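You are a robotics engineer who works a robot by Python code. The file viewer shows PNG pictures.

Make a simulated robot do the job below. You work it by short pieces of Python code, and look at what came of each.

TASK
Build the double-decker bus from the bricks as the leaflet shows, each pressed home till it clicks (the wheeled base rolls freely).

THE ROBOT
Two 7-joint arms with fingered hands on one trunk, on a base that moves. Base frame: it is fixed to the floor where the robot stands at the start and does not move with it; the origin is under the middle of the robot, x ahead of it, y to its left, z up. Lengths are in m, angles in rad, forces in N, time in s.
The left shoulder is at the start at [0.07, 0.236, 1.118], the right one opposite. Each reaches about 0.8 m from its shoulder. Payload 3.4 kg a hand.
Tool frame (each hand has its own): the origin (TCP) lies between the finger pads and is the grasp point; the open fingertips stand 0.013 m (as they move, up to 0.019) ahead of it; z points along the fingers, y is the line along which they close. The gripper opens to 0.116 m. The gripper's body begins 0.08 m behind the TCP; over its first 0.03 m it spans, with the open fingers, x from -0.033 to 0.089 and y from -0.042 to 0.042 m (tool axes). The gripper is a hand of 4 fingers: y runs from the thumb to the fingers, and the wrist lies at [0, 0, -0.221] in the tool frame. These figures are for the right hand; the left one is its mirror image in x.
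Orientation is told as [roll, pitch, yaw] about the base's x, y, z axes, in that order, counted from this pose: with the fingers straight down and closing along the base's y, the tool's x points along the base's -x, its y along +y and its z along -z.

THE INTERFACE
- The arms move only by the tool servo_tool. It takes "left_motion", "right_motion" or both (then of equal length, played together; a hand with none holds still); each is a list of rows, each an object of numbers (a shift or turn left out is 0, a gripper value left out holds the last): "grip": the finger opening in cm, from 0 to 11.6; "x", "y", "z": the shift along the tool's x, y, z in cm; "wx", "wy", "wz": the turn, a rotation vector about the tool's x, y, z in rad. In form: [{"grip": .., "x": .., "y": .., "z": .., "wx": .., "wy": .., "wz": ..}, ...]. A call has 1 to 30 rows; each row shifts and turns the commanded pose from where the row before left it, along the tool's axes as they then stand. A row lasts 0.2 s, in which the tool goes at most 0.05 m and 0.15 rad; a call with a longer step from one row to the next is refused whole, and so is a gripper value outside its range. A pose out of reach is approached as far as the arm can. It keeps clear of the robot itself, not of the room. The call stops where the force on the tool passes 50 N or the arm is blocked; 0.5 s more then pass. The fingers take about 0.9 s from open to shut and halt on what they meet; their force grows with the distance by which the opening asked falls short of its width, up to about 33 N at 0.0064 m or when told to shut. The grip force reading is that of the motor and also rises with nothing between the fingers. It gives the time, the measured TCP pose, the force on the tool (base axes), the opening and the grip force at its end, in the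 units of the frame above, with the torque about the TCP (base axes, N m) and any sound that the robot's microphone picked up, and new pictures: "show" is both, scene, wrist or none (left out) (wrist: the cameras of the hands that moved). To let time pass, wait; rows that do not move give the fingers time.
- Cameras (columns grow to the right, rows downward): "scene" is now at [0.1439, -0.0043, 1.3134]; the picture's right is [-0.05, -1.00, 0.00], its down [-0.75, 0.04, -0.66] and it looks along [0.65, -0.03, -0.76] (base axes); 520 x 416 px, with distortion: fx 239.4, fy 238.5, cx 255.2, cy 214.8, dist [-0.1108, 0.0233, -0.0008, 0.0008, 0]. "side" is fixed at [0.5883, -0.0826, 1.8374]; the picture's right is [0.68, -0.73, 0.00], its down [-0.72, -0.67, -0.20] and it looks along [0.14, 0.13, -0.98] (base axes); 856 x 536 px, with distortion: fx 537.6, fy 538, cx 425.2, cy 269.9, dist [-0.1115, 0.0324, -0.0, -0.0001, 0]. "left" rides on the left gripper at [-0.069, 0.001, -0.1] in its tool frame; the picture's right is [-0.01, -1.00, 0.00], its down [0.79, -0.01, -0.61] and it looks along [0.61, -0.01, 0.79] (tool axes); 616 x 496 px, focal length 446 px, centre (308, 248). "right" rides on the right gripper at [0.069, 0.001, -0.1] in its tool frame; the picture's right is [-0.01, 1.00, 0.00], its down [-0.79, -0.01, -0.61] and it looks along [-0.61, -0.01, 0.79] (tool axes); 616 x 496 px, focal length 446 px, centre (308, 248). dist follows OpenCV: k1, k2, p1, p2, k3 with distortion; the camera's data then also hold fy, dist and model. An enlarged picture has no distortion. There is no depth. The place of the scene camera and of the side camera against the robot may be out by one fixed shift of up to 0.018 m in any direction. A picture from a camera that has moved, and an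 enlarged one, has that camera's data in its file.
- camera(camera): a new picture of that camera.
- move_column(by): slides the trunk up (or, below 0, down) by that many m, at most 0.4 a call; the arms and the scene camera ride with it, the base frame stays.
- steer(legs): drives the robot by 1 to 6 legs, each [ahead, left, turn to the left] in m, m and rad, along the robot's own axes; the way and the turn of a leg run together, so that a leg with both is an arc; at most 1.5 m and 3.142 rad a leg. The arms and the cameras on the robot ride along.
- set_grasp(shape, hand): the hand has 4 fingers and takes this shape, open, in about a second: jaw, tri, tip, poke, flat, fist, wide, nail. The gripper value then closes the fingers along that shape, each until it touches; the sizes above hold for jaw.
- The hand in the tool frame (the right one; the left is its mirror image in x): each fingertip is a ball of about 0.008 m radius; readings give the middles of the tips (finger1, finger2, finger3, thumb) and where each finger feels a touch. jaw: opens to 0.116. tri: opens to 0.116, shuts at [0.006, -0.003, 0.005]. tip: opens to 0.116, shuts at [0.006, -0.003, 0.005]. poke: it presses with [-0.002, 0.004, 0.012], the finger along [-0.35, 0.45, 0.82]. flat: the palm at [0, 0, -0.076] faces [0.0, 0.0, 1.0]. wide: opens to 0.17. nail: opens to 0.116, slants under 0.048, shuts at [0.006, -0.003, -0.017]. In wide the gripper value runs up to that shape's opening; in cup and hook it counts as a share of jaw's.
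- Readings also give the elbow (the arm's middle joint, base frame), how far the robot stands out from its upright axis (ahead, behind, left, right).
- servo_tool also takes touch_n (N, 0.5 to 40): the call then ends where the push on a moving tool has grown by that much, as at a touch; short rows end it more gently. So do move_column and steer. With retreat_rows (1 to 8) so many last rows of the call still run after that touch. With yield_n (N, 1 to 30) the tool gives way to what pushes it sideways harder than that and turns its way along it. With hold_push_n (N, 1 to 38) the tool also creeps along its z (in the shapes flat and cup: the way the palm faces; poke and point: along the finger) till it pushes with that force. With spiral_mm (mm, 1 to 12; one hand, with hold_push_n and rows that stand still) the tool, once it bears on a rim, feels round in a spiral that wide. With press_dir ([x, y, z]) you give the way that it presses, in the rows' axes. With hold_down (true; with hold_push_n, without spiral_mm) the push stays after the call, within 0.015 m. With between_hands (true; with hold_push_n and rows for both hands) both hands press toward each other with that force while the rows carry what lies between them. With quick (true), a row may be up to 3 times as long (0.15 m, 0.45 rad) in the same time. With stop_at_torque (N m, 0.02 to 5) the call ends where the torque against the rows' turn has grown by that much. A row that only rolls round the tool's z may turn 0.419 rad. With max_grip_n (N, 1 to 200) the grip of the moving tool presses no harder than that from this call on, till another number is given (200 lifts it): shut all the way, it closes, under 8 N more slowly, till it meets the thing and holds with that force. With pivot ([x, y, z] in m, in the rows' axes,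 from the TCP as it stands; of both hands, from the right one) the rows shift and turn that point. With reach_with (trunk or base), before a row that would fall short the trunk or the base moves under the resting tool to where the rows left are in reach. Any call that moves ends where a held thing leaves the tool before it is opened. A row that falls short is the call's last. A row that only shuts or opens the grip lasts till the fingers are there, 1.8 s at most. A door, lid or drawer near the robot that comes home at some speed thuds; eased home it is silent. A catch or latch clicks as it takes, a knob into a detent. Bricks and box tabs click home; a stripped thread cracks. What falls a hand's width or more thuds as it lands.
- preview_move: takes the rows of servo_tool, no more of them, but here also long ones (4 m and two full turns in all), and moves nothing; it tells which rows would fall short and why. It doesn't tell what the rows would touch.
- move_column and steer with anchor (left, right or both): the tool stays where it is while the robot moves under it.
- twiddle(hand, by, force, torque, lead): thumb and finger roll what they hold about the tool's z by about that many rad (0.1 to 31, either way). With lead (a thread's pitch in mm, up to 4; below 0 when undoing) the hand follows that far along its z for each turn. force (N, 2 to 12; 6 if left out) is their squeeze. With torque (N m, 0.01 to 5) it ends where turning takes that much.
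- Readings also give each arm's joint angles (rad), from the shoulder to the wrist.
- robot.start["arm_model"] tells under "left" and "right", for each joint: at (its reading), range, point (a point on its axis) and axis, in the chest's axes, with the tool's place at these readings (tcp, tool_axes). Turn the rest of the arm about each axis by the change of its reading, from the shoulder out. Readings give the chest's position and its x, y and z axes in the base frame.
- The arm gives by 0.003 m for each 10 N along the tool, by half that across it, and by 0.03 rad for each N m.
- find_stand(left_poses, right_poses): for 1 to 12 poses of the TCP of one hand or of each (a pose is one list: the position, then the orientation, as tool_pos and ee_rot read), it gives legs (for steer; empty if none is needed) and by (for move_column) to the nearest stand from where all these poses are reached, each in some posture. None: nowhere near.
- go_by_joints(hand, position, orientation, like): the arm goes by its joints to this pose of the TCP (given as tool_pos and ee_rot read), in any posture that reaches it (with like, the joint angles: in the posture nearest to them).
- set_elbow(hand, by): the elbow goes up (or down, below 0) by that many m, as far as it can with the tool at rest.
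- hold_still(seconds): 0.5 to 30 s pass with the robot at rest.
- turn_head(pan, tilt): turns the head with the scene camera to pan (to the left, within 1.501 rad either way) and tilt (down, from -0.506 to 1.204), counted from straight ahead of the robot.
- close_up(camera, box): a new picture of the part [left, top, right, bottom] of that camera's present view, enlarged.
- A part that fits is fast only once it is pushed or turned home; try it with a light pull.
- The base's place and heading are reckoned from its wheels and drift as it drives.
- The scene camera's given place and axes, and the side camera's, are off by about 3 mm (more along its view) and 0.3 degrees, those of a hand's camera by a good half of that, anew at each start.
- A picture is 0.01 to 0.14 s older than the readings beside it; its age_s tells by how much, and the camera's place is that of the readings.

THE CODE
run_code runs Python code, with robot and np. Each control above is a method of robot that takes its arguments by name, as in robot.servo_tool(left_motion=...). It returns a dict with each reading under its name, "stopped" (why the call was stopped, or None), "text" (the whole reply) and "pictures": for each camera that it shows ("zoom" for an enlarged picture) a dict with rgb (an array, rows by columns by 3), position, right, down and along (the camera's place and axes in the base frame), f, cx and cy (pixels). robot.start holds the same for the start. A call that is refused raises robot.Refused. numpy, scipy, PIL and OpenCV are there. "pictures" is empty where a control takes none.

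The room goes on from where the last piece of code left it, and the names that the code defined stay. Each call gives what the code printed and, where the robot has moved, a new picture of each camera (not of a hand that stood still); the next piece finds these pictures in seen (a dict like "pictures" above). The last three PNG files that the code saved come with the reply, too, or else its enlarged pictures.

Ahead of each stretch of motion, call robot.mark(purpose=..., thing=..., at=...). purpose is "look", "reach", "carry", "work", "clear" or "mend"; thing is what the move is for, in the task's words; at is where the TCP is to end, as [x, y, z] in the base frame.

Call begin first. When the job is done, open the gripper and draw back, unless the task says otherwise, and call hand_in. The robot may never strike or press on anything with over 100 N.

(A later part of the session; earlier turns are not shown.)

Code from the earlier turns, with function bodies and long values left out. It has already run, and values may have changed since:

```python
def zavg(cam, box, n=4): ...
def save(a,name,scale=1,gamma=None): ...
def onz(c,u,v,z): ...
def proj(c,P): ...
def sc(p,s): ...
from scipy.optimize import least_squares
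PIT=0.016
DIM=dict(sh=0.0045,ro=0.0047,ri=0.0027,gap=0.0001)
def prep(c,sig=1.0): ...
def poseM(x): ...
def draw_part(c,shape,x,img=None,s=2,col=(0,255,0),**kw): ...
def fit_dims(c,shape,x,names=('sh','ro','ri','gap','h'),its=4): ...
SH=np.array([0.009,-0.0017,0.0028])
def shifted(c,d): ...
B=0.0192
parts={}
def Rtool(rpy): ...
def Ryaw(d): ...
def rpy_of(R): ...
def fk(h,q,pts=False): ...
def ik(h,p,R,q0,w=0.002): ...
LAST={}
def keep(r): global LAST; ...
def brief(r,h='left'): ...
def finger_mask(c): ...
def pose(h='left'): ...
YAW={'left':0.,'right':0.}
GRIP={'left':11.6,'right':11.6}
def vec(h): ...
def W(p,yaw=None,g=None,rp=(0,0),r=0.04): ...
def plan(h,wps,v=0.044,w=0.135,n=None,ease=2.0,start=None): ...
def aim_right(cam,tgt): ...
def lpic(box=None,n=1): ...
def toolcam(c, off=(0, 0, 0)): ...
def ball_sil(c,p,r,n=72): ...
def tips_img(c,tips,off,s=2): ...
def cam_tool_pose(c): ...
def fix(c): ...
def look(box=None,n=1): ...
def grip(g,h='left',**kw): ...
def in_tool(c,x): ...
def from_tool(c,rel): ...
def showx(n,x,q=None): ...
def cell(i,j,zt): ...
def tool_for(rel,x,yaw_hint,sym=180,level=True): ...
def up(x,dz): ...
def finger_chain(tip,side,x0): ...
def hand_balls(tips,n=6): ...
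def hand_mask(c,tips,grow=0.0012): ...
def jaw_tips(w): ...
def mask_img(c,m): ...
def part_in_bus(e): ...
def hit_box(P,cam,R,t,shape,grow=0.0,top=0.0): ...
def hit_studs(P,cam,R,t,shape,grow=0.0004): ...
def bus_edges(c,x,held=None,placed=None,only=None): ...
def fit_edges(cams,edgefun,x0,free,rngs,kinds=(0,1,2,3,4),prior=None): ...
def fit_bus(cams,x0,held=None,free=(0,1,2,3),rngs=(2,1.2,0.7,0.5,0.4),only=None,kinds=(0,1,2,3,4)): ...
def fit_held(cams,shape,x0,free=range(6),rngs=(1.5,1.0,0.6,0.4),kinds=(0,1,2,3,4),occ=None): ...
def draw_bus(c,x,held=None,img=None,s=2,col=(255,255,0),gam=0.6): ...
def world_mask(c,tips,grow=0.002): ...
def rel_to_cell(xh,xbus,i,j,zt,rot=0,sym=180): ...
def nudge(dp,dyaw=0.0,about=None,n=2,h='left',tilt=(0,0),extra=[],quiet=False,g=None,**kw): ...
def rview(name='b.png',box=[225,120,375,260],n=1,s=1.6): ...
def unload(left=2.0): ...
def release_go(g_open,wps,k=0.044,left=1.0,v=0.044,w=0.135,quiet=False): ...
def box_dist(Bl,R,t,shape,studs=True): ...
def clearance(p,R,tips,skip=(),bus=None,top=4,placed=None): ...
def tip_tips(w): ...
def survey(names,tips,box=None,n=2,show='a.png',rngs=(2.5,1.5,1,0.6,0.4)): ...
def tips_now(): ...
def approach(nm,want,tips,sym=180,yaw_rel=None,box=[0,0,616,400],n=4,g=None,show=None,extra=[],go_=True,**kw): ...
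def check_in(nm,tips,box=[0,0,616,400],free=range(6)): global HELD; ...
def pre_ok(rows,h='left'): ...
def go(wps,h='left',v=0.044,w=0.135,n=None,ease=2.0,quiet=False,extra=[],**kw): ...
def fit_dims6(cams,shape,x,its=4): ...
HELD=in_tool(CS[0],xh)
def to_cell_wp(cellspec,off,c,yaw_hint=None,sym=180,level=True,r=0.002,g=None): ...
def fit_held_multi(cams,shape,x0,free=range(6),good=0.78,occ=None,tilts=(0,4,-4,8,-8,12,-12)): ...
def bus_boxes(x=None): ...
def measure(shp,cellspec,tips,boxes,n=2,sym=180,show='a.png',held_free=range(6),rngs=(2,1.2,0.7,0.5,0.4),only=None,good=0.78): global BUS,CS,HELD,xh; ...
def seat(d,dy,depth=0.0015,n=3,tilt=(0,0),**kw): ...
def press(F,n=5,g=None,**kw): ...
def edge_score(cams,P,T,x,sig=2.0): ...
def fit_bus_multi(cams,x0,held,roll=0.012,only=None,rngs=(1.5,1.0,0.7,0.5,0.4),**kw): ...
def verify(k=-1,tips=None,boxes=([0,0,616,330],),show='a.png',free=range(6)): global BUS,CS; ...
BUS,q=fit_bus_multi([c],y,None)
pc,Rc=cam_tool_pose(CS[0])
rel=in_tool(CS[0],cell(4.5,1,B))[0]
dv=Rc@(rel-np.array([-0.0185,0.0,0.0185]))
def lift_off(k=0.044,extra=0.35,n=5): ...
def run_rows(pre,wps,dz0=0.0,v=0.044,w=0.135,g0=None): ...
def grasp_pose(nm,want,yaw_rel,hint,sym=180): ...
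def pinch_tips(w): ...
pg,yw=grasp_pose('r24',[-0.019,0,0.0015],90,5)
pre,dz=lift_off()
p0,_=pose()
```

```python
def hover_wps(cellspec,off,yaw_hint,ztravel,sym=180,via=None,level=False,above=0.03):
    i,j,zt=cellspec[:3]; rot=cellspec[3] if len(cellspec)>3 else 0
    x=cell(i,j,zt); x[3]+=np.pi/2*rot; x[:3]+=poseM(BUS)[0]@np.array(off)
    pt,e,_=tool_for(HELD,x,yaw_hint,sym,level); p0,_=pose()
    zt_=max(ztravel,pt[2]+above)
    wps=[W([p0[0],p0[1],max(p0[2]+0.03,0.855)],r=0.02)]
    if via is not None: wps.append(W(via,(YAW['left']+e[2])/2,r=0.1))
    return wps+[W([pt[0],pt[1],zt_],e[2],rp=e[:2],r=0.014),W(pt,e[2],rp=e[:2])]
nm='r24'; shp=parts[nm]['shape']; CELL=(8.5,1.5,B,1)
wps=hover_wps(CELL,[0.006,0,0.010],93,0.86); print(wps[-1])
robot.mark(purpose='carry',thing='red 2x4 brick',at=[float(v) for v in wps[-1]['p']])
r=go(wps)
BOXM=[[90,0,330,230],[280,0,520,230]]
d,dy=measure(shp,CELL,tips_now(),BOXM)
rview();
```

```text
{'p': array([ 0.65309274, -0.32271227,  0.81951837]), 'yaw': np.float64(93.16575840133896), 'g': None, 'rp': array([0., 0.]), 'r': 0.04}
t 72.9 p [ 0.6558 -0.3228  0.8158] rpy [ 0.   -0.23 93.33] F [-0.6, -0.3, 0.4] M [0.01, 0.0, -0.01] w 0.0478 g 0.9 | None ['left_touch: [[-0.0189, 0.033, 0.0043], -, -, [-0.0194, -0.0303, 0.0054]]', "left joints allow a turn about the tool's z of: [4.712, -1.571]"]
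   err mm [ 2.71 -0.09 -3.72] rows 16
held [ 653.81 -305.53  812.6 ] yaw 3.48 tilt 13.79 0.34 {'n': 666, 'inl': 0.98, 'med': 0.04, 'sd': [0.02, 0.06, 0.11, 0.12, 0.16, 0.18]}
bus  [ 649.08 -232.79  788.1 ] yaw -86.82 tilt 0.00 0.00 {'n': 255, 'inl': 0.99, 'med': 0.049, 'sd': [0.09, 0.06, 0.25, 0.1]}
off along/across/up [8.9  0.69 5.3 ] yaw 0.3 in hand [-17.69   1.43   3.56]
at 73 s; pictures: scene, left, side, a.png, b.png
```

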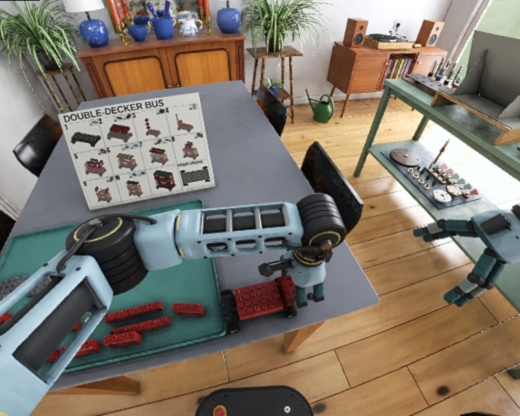

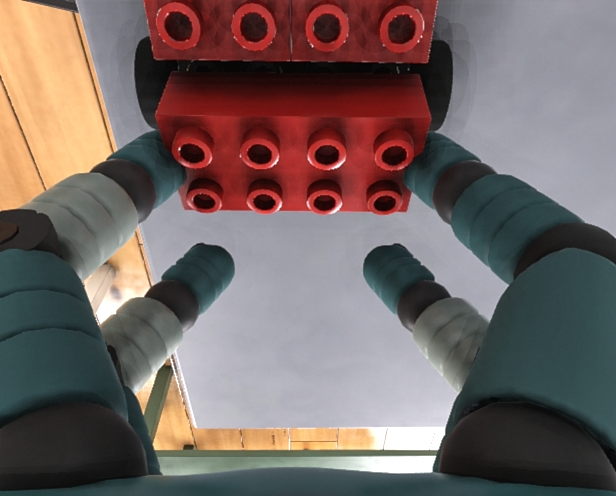

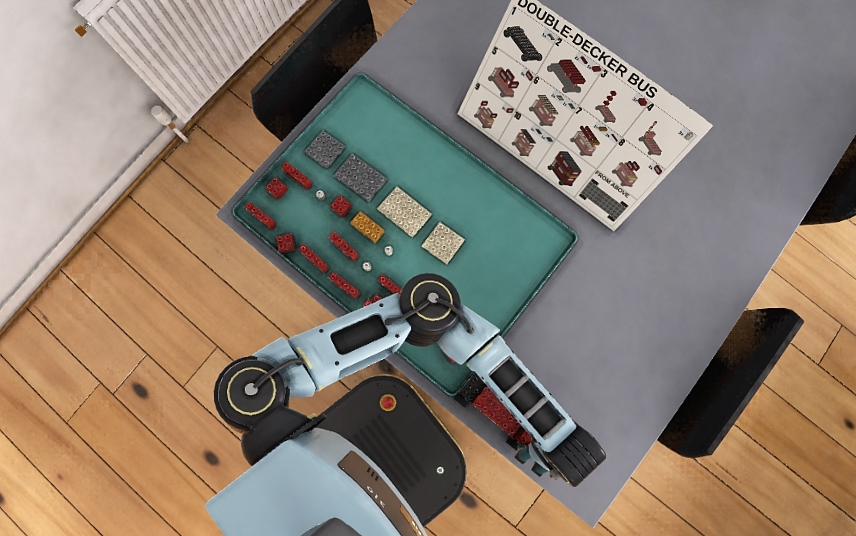

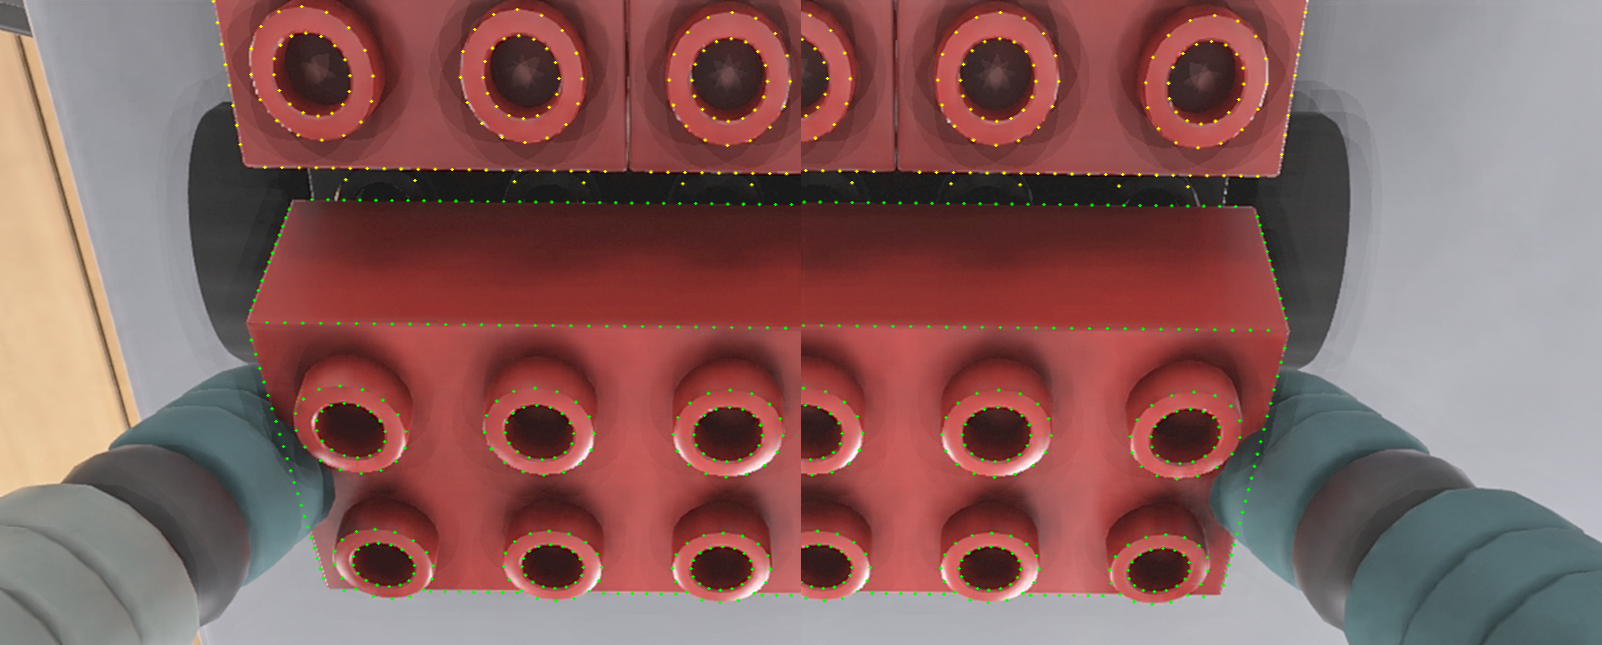

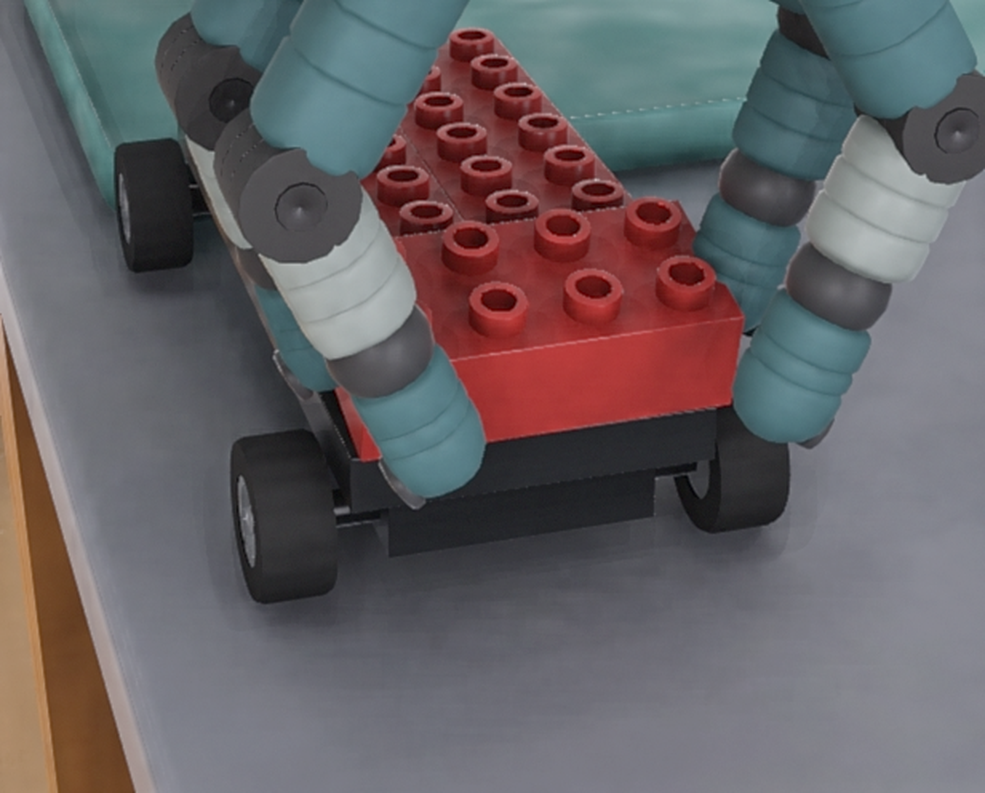

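```python
w1=to_cell_wp(CELL,[0.002,0,0.0085],CS[0]); print(w1)
p0,_=pose()
r=go([W(p0+[0,0,0.004],rp=None,r=0.002),w1],v=0.004,w=0.08)
d,dy=measure(shp,CELL,tips_now(),BOXM)
```

```text
{'p': array([ 0.65461543, -0.31462636,  0.823111  ]), 'yaw': np.float64(93.0938558403833), 'g': None, 'rp': array([ 0.47845093, 13.55540335]), 'r': 0.002}
t 74.5 p [ 0.6554 -0.3146  0.8223] rpy [ 0.4  13.58 93.45] F [0.2, -0.5, 0.0] M [0.02, 0.02, -0.04] w 0.0478 g 0.4 | None ['left_touch: [[-0.0187, 0.0323, 0.0048], -, -, [-0.019, -0.0307, 0.0051]]', "left joints allow a turn about the tool's z of: [4.712, -1.571]"]
   err mm [ 0.78  0.03 -0.81] rows 6
held [ 653.92 -298.75  815.43] yaw 3.48 tilt 0.19 -0.02 {'n': 598, 'inl': 0.98, 'med': 0.043, 'sd': [0.03, 0.11, 0.12, 0.15, 0.22, 0.19]}
bus  [ 650.06 -233.83  788.11] yaw -86.81 tilt 0.00 0.00 {'n': 307, 'inl': 0.98, 'med': 0.058, 'sd': [0.08, 0.1, 0.18, 0.1]}
off along/across/up [1.04 0.24 8.12] yaw 0.29 in hand [-17.8    1.42   3.45]
at 75 s; pictures: scene, left, side, a.png
```

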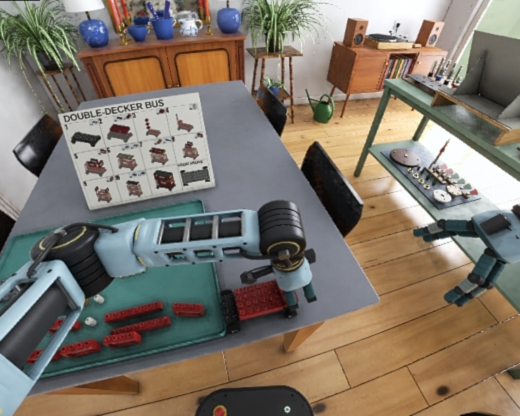

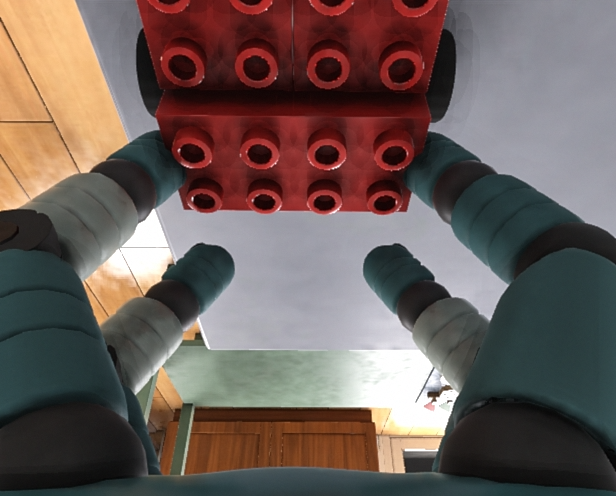

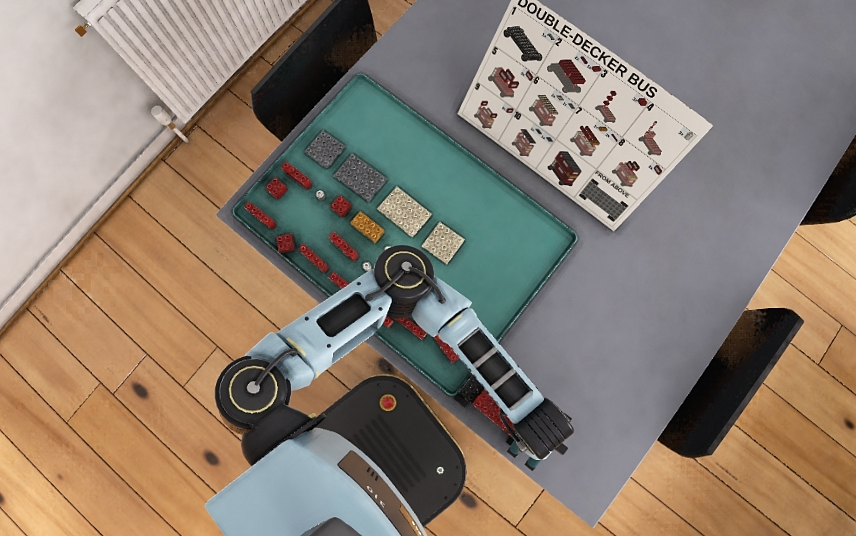

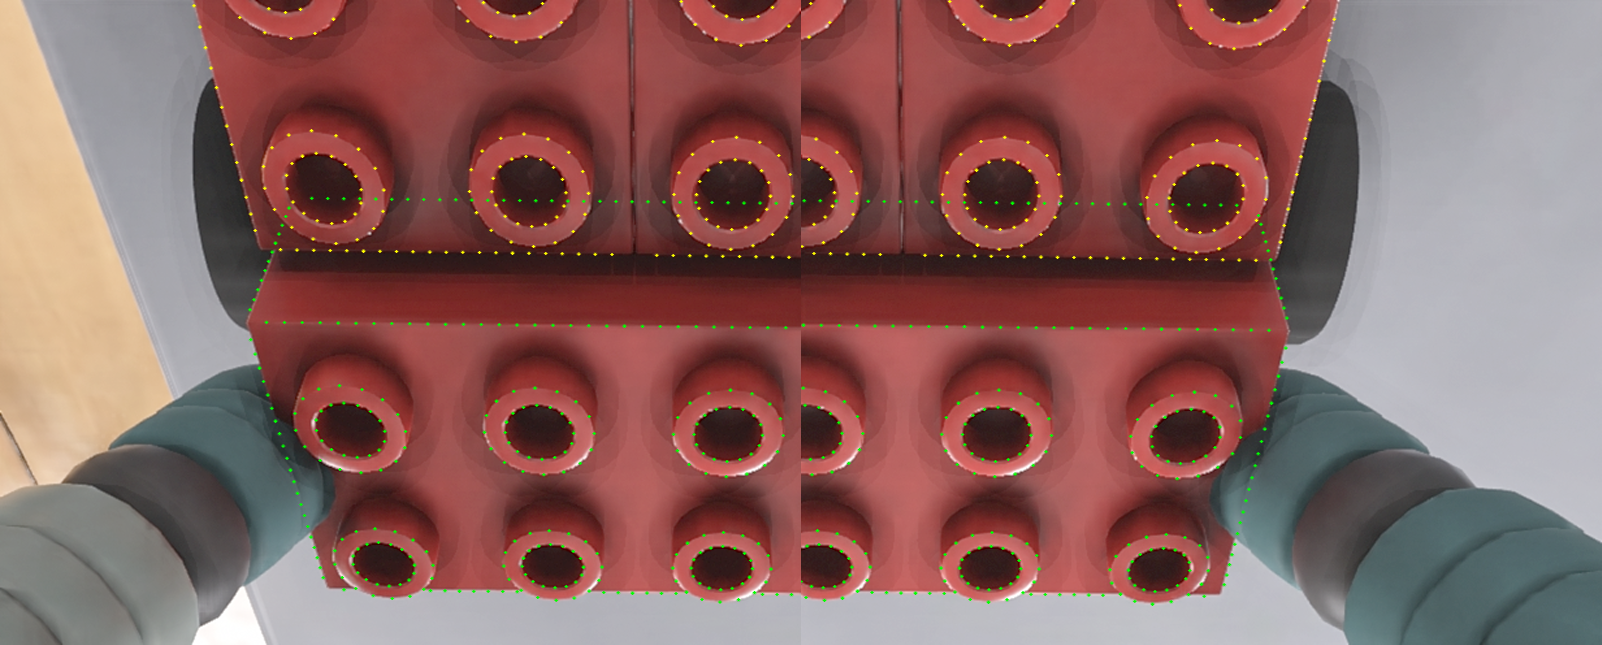

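```python
robot.mark(purpose='work',thing='red 2x4 brick',at=[float(v) for v in pose()[0]-[0,0,0.008]])
r=seat(d,dy,0.001)
d,dy=measure(shp,CELL,tips_now(),BOXM)
def press(F,n=5,g=None,skew=(0,0),**kw):
    p,R=pose(); dw=np.array([skew[0],skew[1],-1.]); dn=R.T@dw/np.linalg.norm(dw); rows=[dict(z=0.0) for _ in range(n)]
    if g is not None: rows[0]['grip']=g; GRIP['left']=g
    if dn[2]<0.9998: kw['press_dir']=[float(v) for v in dn]
    r=keep(robot.servo_tool(left_motion=rows,hold_push_n=F,**kw)); brief(r); return 'click' in r['text']
if abs(d[0])<0.0005 and abs(d[1])<0.0005 and d[2]<0.0039:
    print(press(28,n=7,skew=(0,-0.1)))
    d,dy=measure(shp,CELL,tips_now(),BOXM)
rview();
```

```text
t 75.8 p [ 0.6551 -0.3149  0.8182] rpy [ 0.46 13.58 92.99] F [1.4, -0.3, 4.9] M [0.08, 0.01, -0.01] w 0.0478 g 0.5 | None ['left_touch: [[-0.0196, 0.0334, 0.0057], -, -, [-0.0192, -0.031, 0.0051]]', "left joints allow a turn about the tool's z of: [4.712, -1.745]"]
held [ 652.35 -298.3   811.06] yaw 3.06 tilt 0.34 0.17 {'n': 586, 'inl': 0.98, 'med': 0.045, 'sd': [0.03, 0.13, 0.14, 0.16, 0.23, 0.21]}
bus  [ 648.83 -234.56  788.07] yaw -86.90 tilt 0.00 0.00 {'n': 309, 'inl': 0.97, 'med': 0.065, 'sd': [0.08, 0.09, 0.14, 0.11]}
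off along/across/up [-0.17  0.06  3.79] yaw -0.04 in hand [-17.54   1.26   2.31]
t 77.7 p [ 0.6561 -0.3154  0.8043] rpy [-0.23 13.29 92.88] F [-1.1, 1.5, 28.7] M [0.56, -0.24, 0.2] w 0.0558 g 0.4 | None ['left_mean force: [0.18, 0.14, 12.57]', 'left_touch: [[-0.022, 0.0401, 0.0106], -, -, [-0.0215, -0.0392, 0.0109]]', "left joints allow a turn about the tool's z of: [4.712, -1.745]"]
False
held [ 651.07 -295.07  798.63] yaw 2.11 tilt 7.70 -1.36 {'n': 279, 'inl': 0.54, 'med': 0.097, 'sd': [0.08, 0.41, 0.45, 0.45, 0.73, 0.44]}
bus  [ 651.58 -232.2   791.4 ] yaw -86.79 tilt 0.00 0.00 {'n': 275, 'inl': 0.6, 'med': 0.094, 'sd': [0.14, 0.14, 0.21, 0.22]}
off along/across/up [ -1.26  -4.04 -11.97] yaw -1.11 in hand [-20.99   1.66   0.12]
at 82 s; pictures: scene, left, side, a.png, b.png
```

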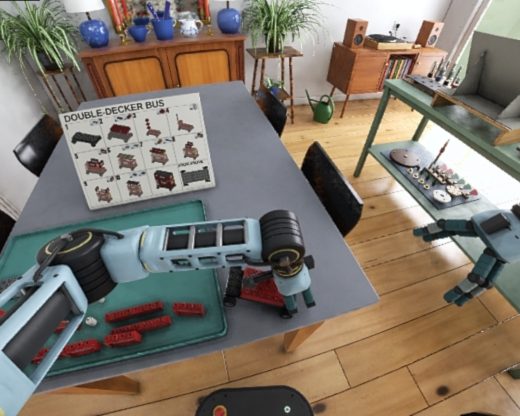

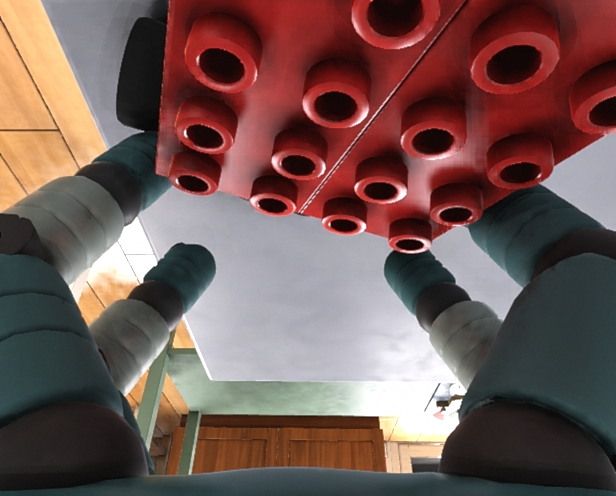

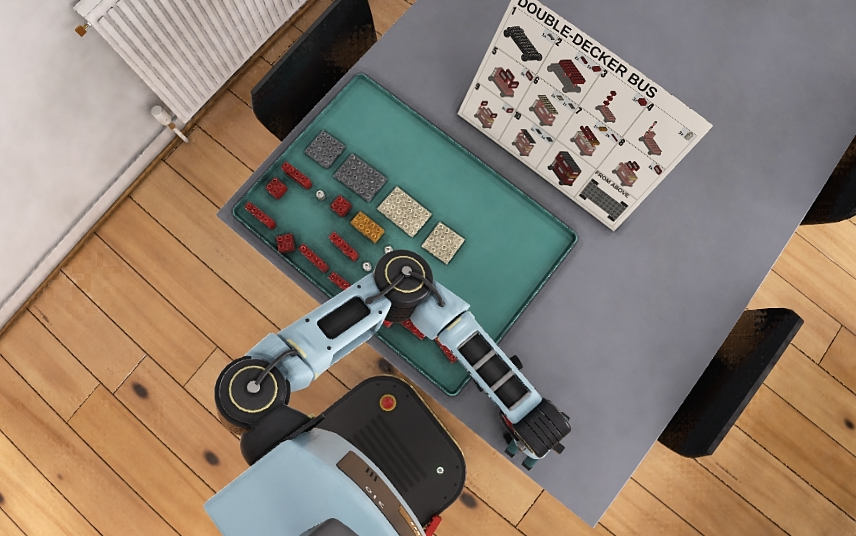

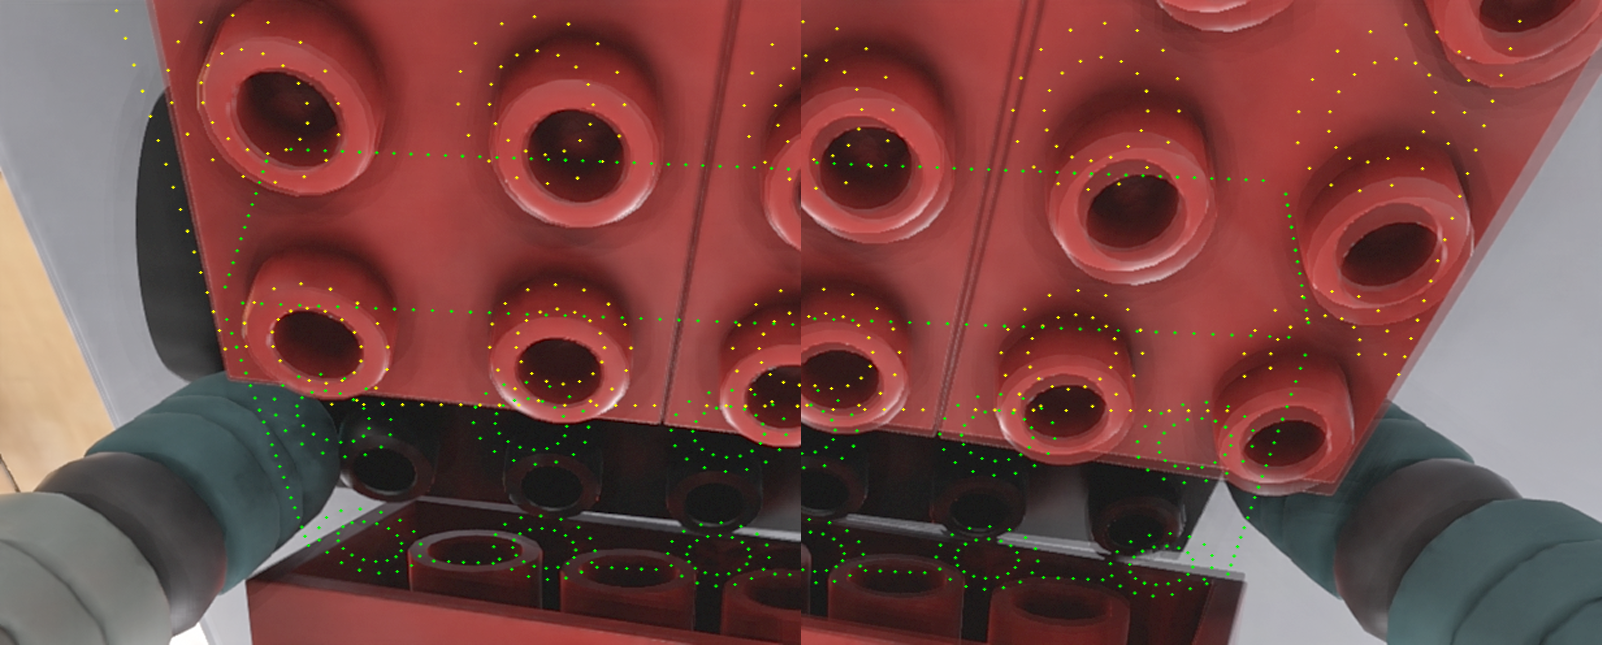

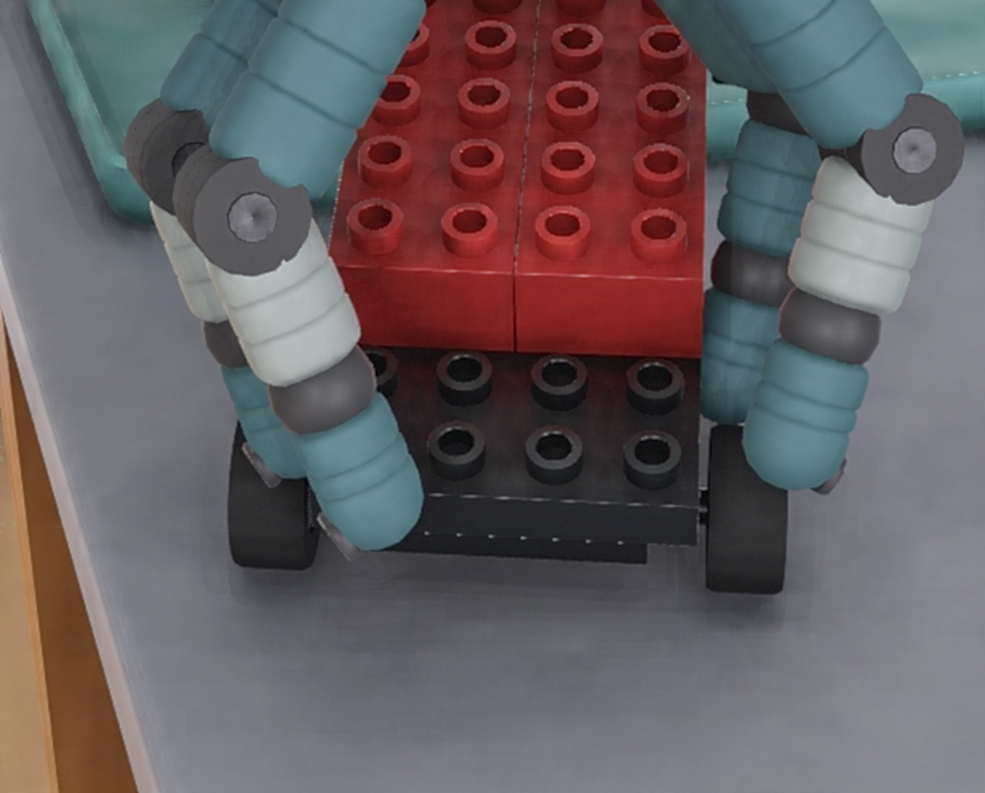

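```python
c1=zavg('scene',[200,240,340,350],1); save(c1,'a.png',2,0.6)
c2=zavg('right',[170,60,430,300],1); save(c2['rgb'][::-1,::-1],'b.png',1.7,0.7)
c3=zavg('side',[380,470,490,536],1); save(c3,'c.png',1.3,0.7)
print(onz(shifted(seen['side'],SH),432,527,0.015))
```

```text
[ 0.25735593 -0.42961902  0.015     ]
at 83 s; pictures: a.png, b.png, c.png
```

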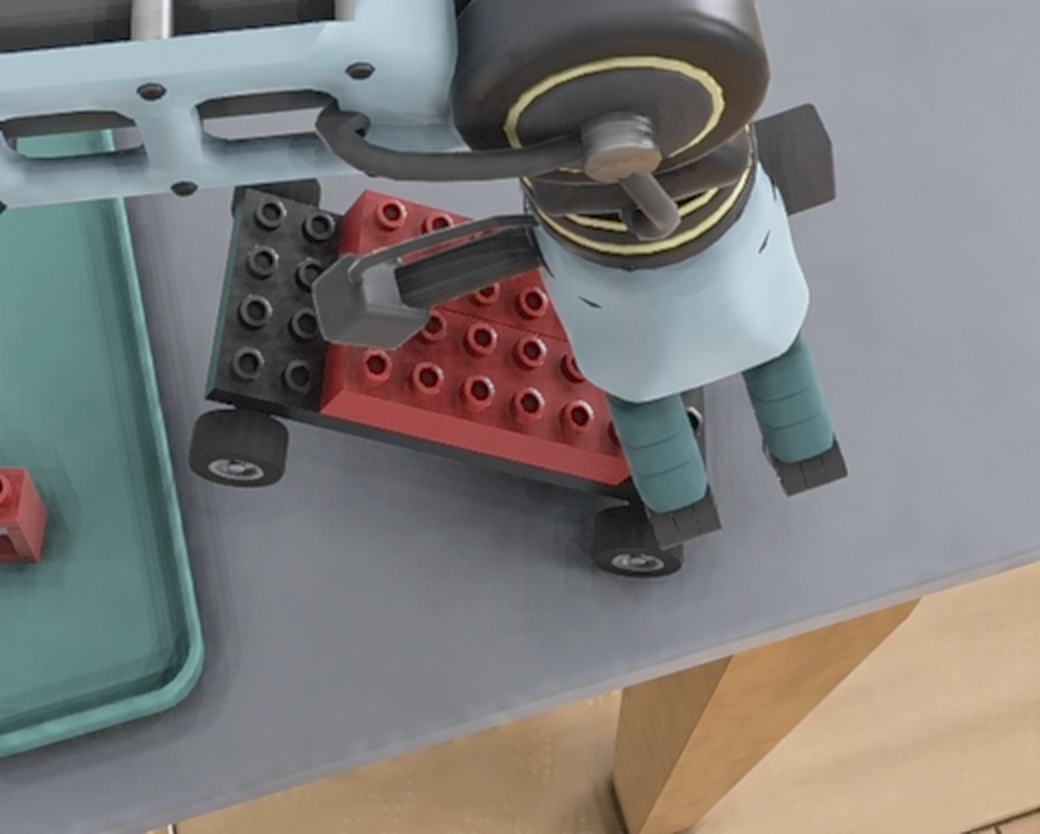

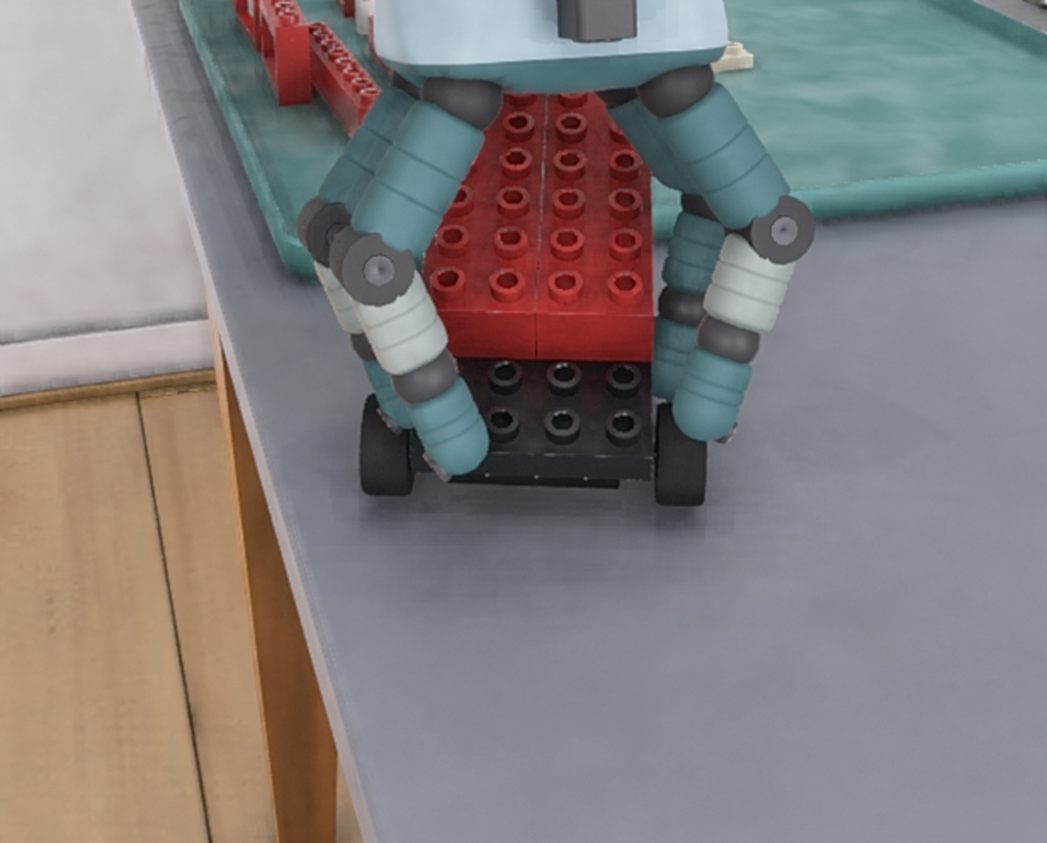

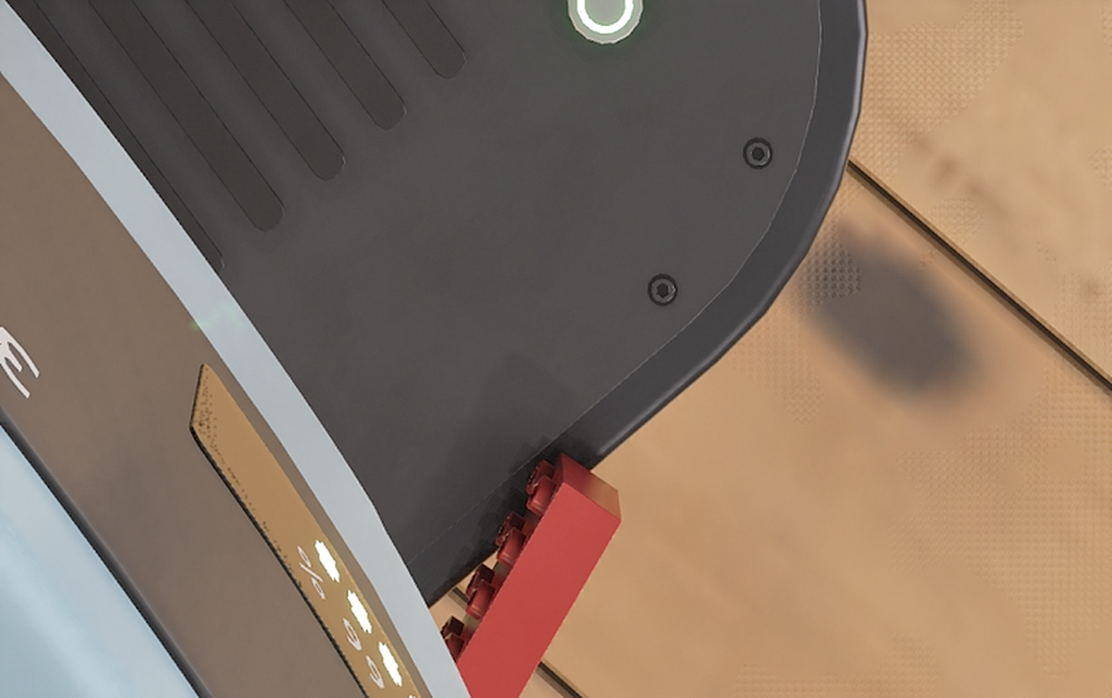

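```python
BUS0=np.array([0.6485,-0.2338,0.7880,np.radians(-86.8),0,0])
cR=zavg('right',[200,90,400,280],1); cS=zavg('scene',[215,250,315,330],1); cL=look(None,1); cL['mask']=hand_mask(cL,tips_now())
def pnp(c,pts2,pts3,x0):
    def f(x):
        R,t=poseM(x); return (proj(c,np.array(pts3)@R.T+t)-np.array(pts2)).ravel()
    r=least_squares(f,x0,x_scale=[.001]*3+[.02]*3); return r.x,np.abs(r.fun).max()
def sp(i,j,z): return [(i-4.5)*PIT,(j-1.5)*PIT,z+DIM['sh']]
p2=[sc(p,2) for p in [(271,211),(246,362),(320,225),(298,375),(377,363),(577,414),(391,211),(533,301)]]
p3=[sp(0,3,0),sp(0,0,0),sp(1,3,0),sp(1,0,0),sp(2,0,B),sp(6,0,B),sp(2,3,B),sp(5,2,B)]
xw,e=pnp(c1,p2,p3,[0.66,-0.24,0.81,np.radians(-103),0.3,-0.1]);showx('pnp',xw,e)
cS['mask']=world_mask(cS,tips_now(),0.004)
xw,q=fit_bus([cS],xw,None,free=range(6),rngs=(2,1.5,1));showx('scene',xw,q)
xl,q=fit_bus([cL],xw+np.array([0.005,-0.004,0.004,0,0,0]),None,free=range(6),rngs=(4,3,2,1.5,1,0.6));showx('left',xl,q)
save(draw_bus(cL,xl,s=1.6),'a.png'); save(draw_bus(cS,xw),'b.png')
R,t=poseM(xl); print('front axle',t+R@[0.066,0,-0.016],'rear axle',t+R@[-0.066,0,-0.016])
p,Rt=pose(); print([ ((R.T@(p+Rt@np.array(k)-t))*1000).round(1) for k in tips_now()])
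```

```text
pnp [ 659.12 -246.3   810.29] yaw -106.31 tilt 21.91 -5.69 0.8505310049677632
scene [ 658.59 -246.63  811.39] yaw -106.20 tilt 21.67 -5.87 {'n': 1195, 'inl': 0.69, 'med': 0.113, 'sd': [0.1, 0.04, 0.2, 0.04, 0.09, 0.07]}
left [ 665.02 -250.56  812.38] yaw -105.60 tilt 22.43 -6.35 {'n': 434, 'inl': 0.55, 'med': 0.166, 'sd': [0.07, 0.13, 0.15, 0.14, 0.12, 0.15]}
front axle [ 0.65045956 -0.30285554  0.77157431] rear axle [ 0.68302622 -0.18608505  0.82380519]
[array([ 61.6, -32. ,   9. ]), array([ 90.3, -17.8,  29.9]), array([70.1, 48.7, 19.9]), array([39.6, 37.5, -0.3])]
at 83 s; pictures: a.png, b.png
```

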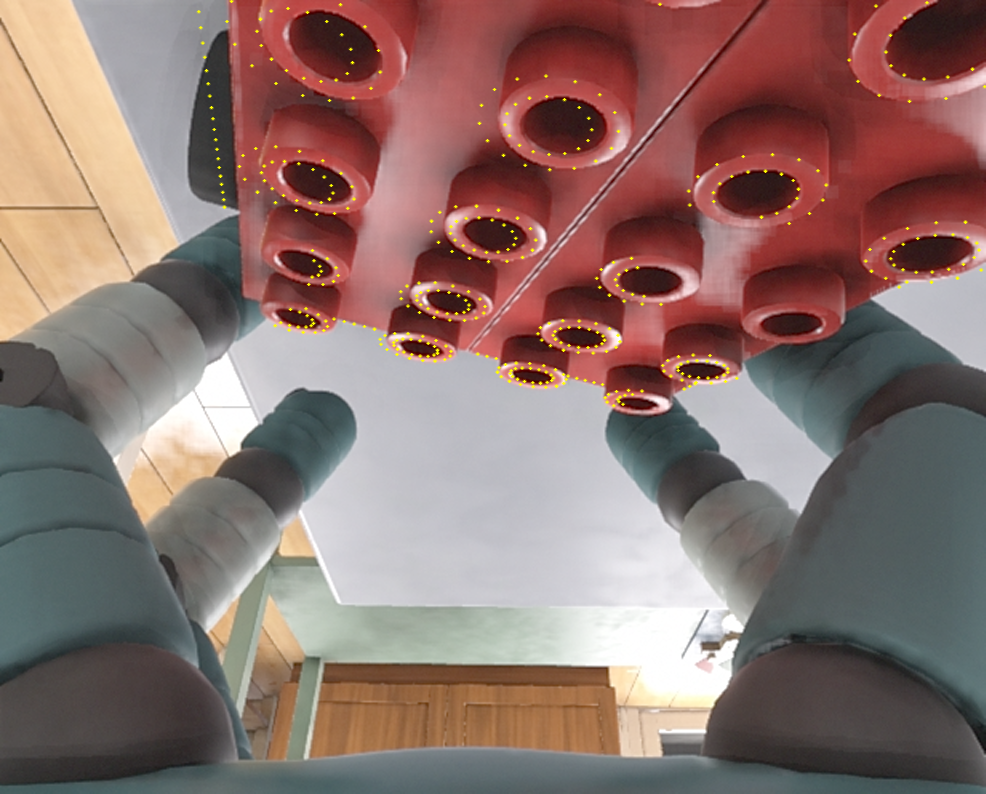

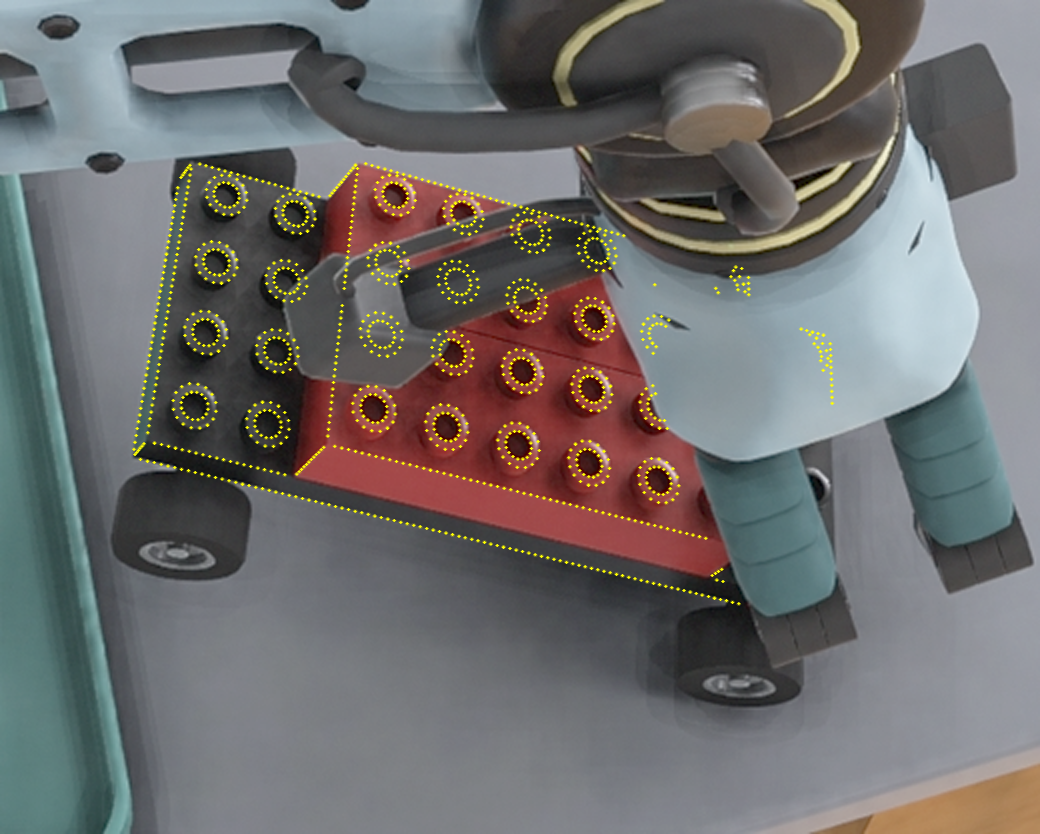

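```python
robot.mark(purpose='mend',thing='wheeled base',at=[0.656,-0.32,0.808])
r=nudge([0,-0.005,0.007],n=10); print(r['left_fingertips'])
def bus_scene(x0,show='b.png',box=[205,245,325,340]):
    c=zavg('scene',box,1); c['mask']=world_mask(c,tips_now(),0.004)
    x_,q=fit_bus([c],x0,None,free=range(6),rngs=(3,2,1.5,1));showx('scene',x_,q); save(draw_bus(c,x_),show); return x_
xw=bus_scene(xw)
c2=zavg('right',[170,60,430,300],1); save(c2['rgb'][::-1,::-1],'c.png',1.5,0.7)
```

```text
t 85.3 p [ 0.6545 -0.32    0.8045] rpy [ 0.97 13.52 92.88] F [-0.5, 0.2, 14.3] M [0.18, 0.69, -0.05] w 0.0557 g 1.3 | None ['left_touch: [[-0.0235, 0.0395, 0.0116], -, -, -]', "left joints allow a turn about the tool's z of: [4.712, -1.745]"]
[[-0.019, 0.0368, 0.0033], [0.0193, 0.0348, 0.0046], [0.019, -0.0345, 0.0041], [-0.0188, -0.0365, 0.0052]]
scene [ 659.72 -247.96  808.39] yaw -106.82 tilt 19.61 -6.10 {'n': 819, 'inl': 0.19, 'med': 0.341, 'sd': [0.23, 0.12, 0.48, 0.1, 0.22, 0.22]}
at 87 s; pictures: scene, left, side, b.png, c.png
```

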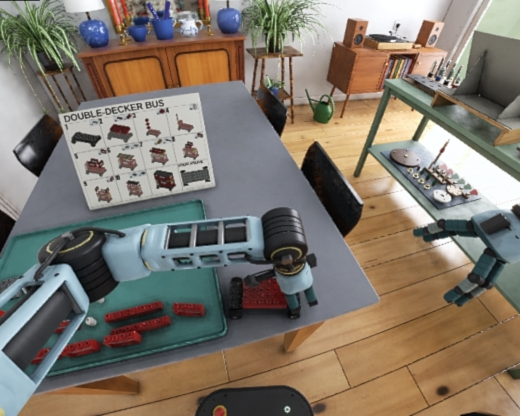

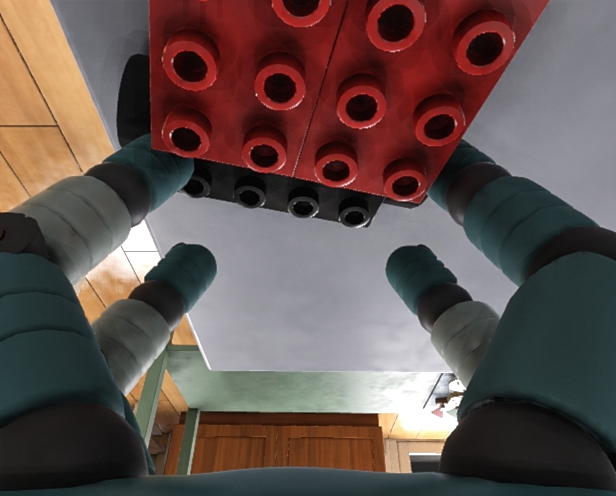

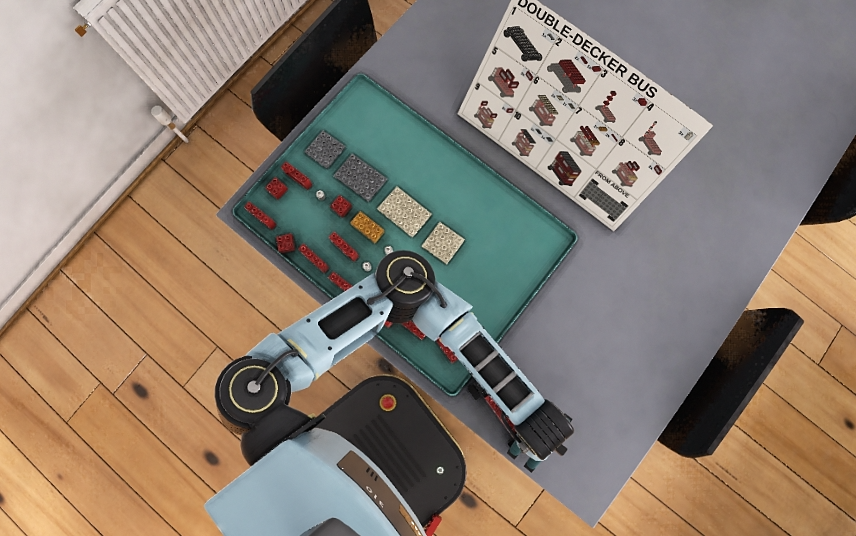

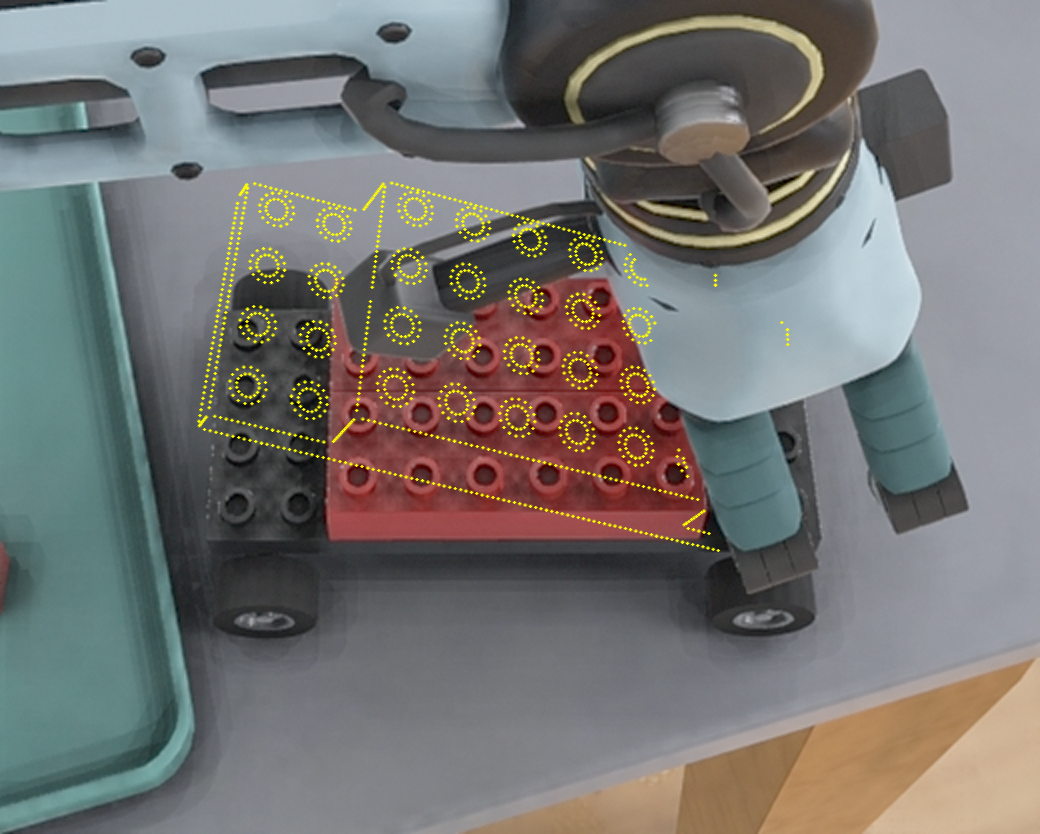

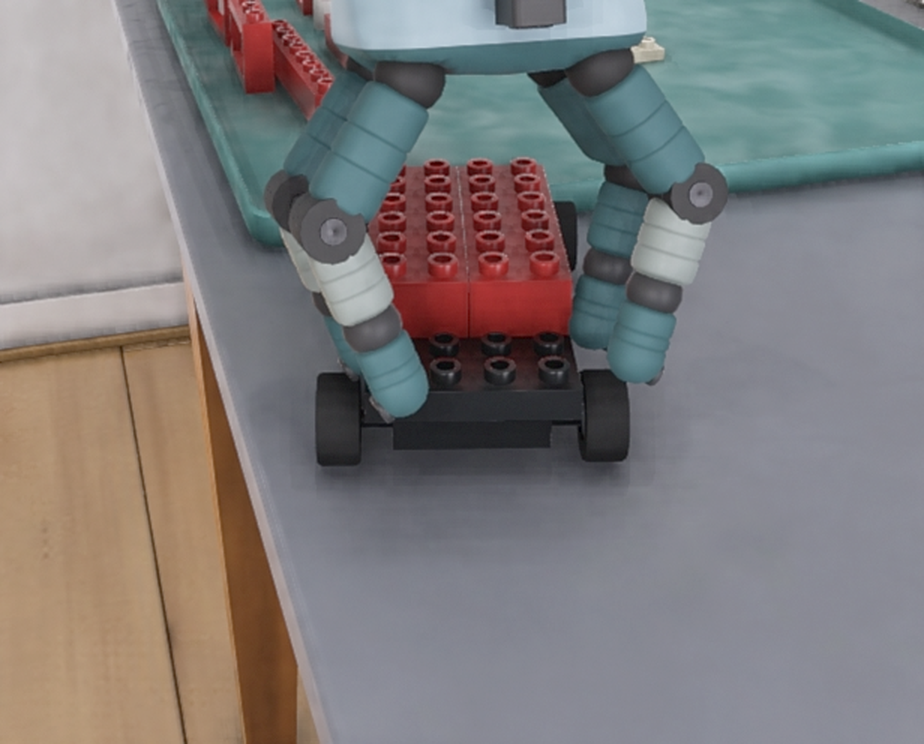

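```python
r=nudge([0,0,0.0085],n=7)
c1=zavg('scene',[205,245,325,340],1); save(c1,'b.png',2,0.6)
cL=look(None,1); cL['mask']=hand_mask(cL,tips_now()); save(cL,'a.png',2,0.7)
```

```text
t 88.5 p [ 0.6553 -0.3198  0.8054] rpy [ 0.52 13.35 92.82] F [-0.3, -0.2, 0.5] M [-0.03, -0.02, 0.0] w 0.0566 g 0.0 | stopped in row 6 (left hand): the held thing left the tool; the commanded pose is now the measured one ['left_touch: [[-0.0198, 0.0363, 0.0101], -, -, -]', "left joints allow a turn about the tool's z of: [4.712, -1.571]", 'stopped in row 6 (left hand): the held thing left the tool; the commanded pose is now the measured one']
at 88 s; pictures: scene, side, b.png, a.png
```

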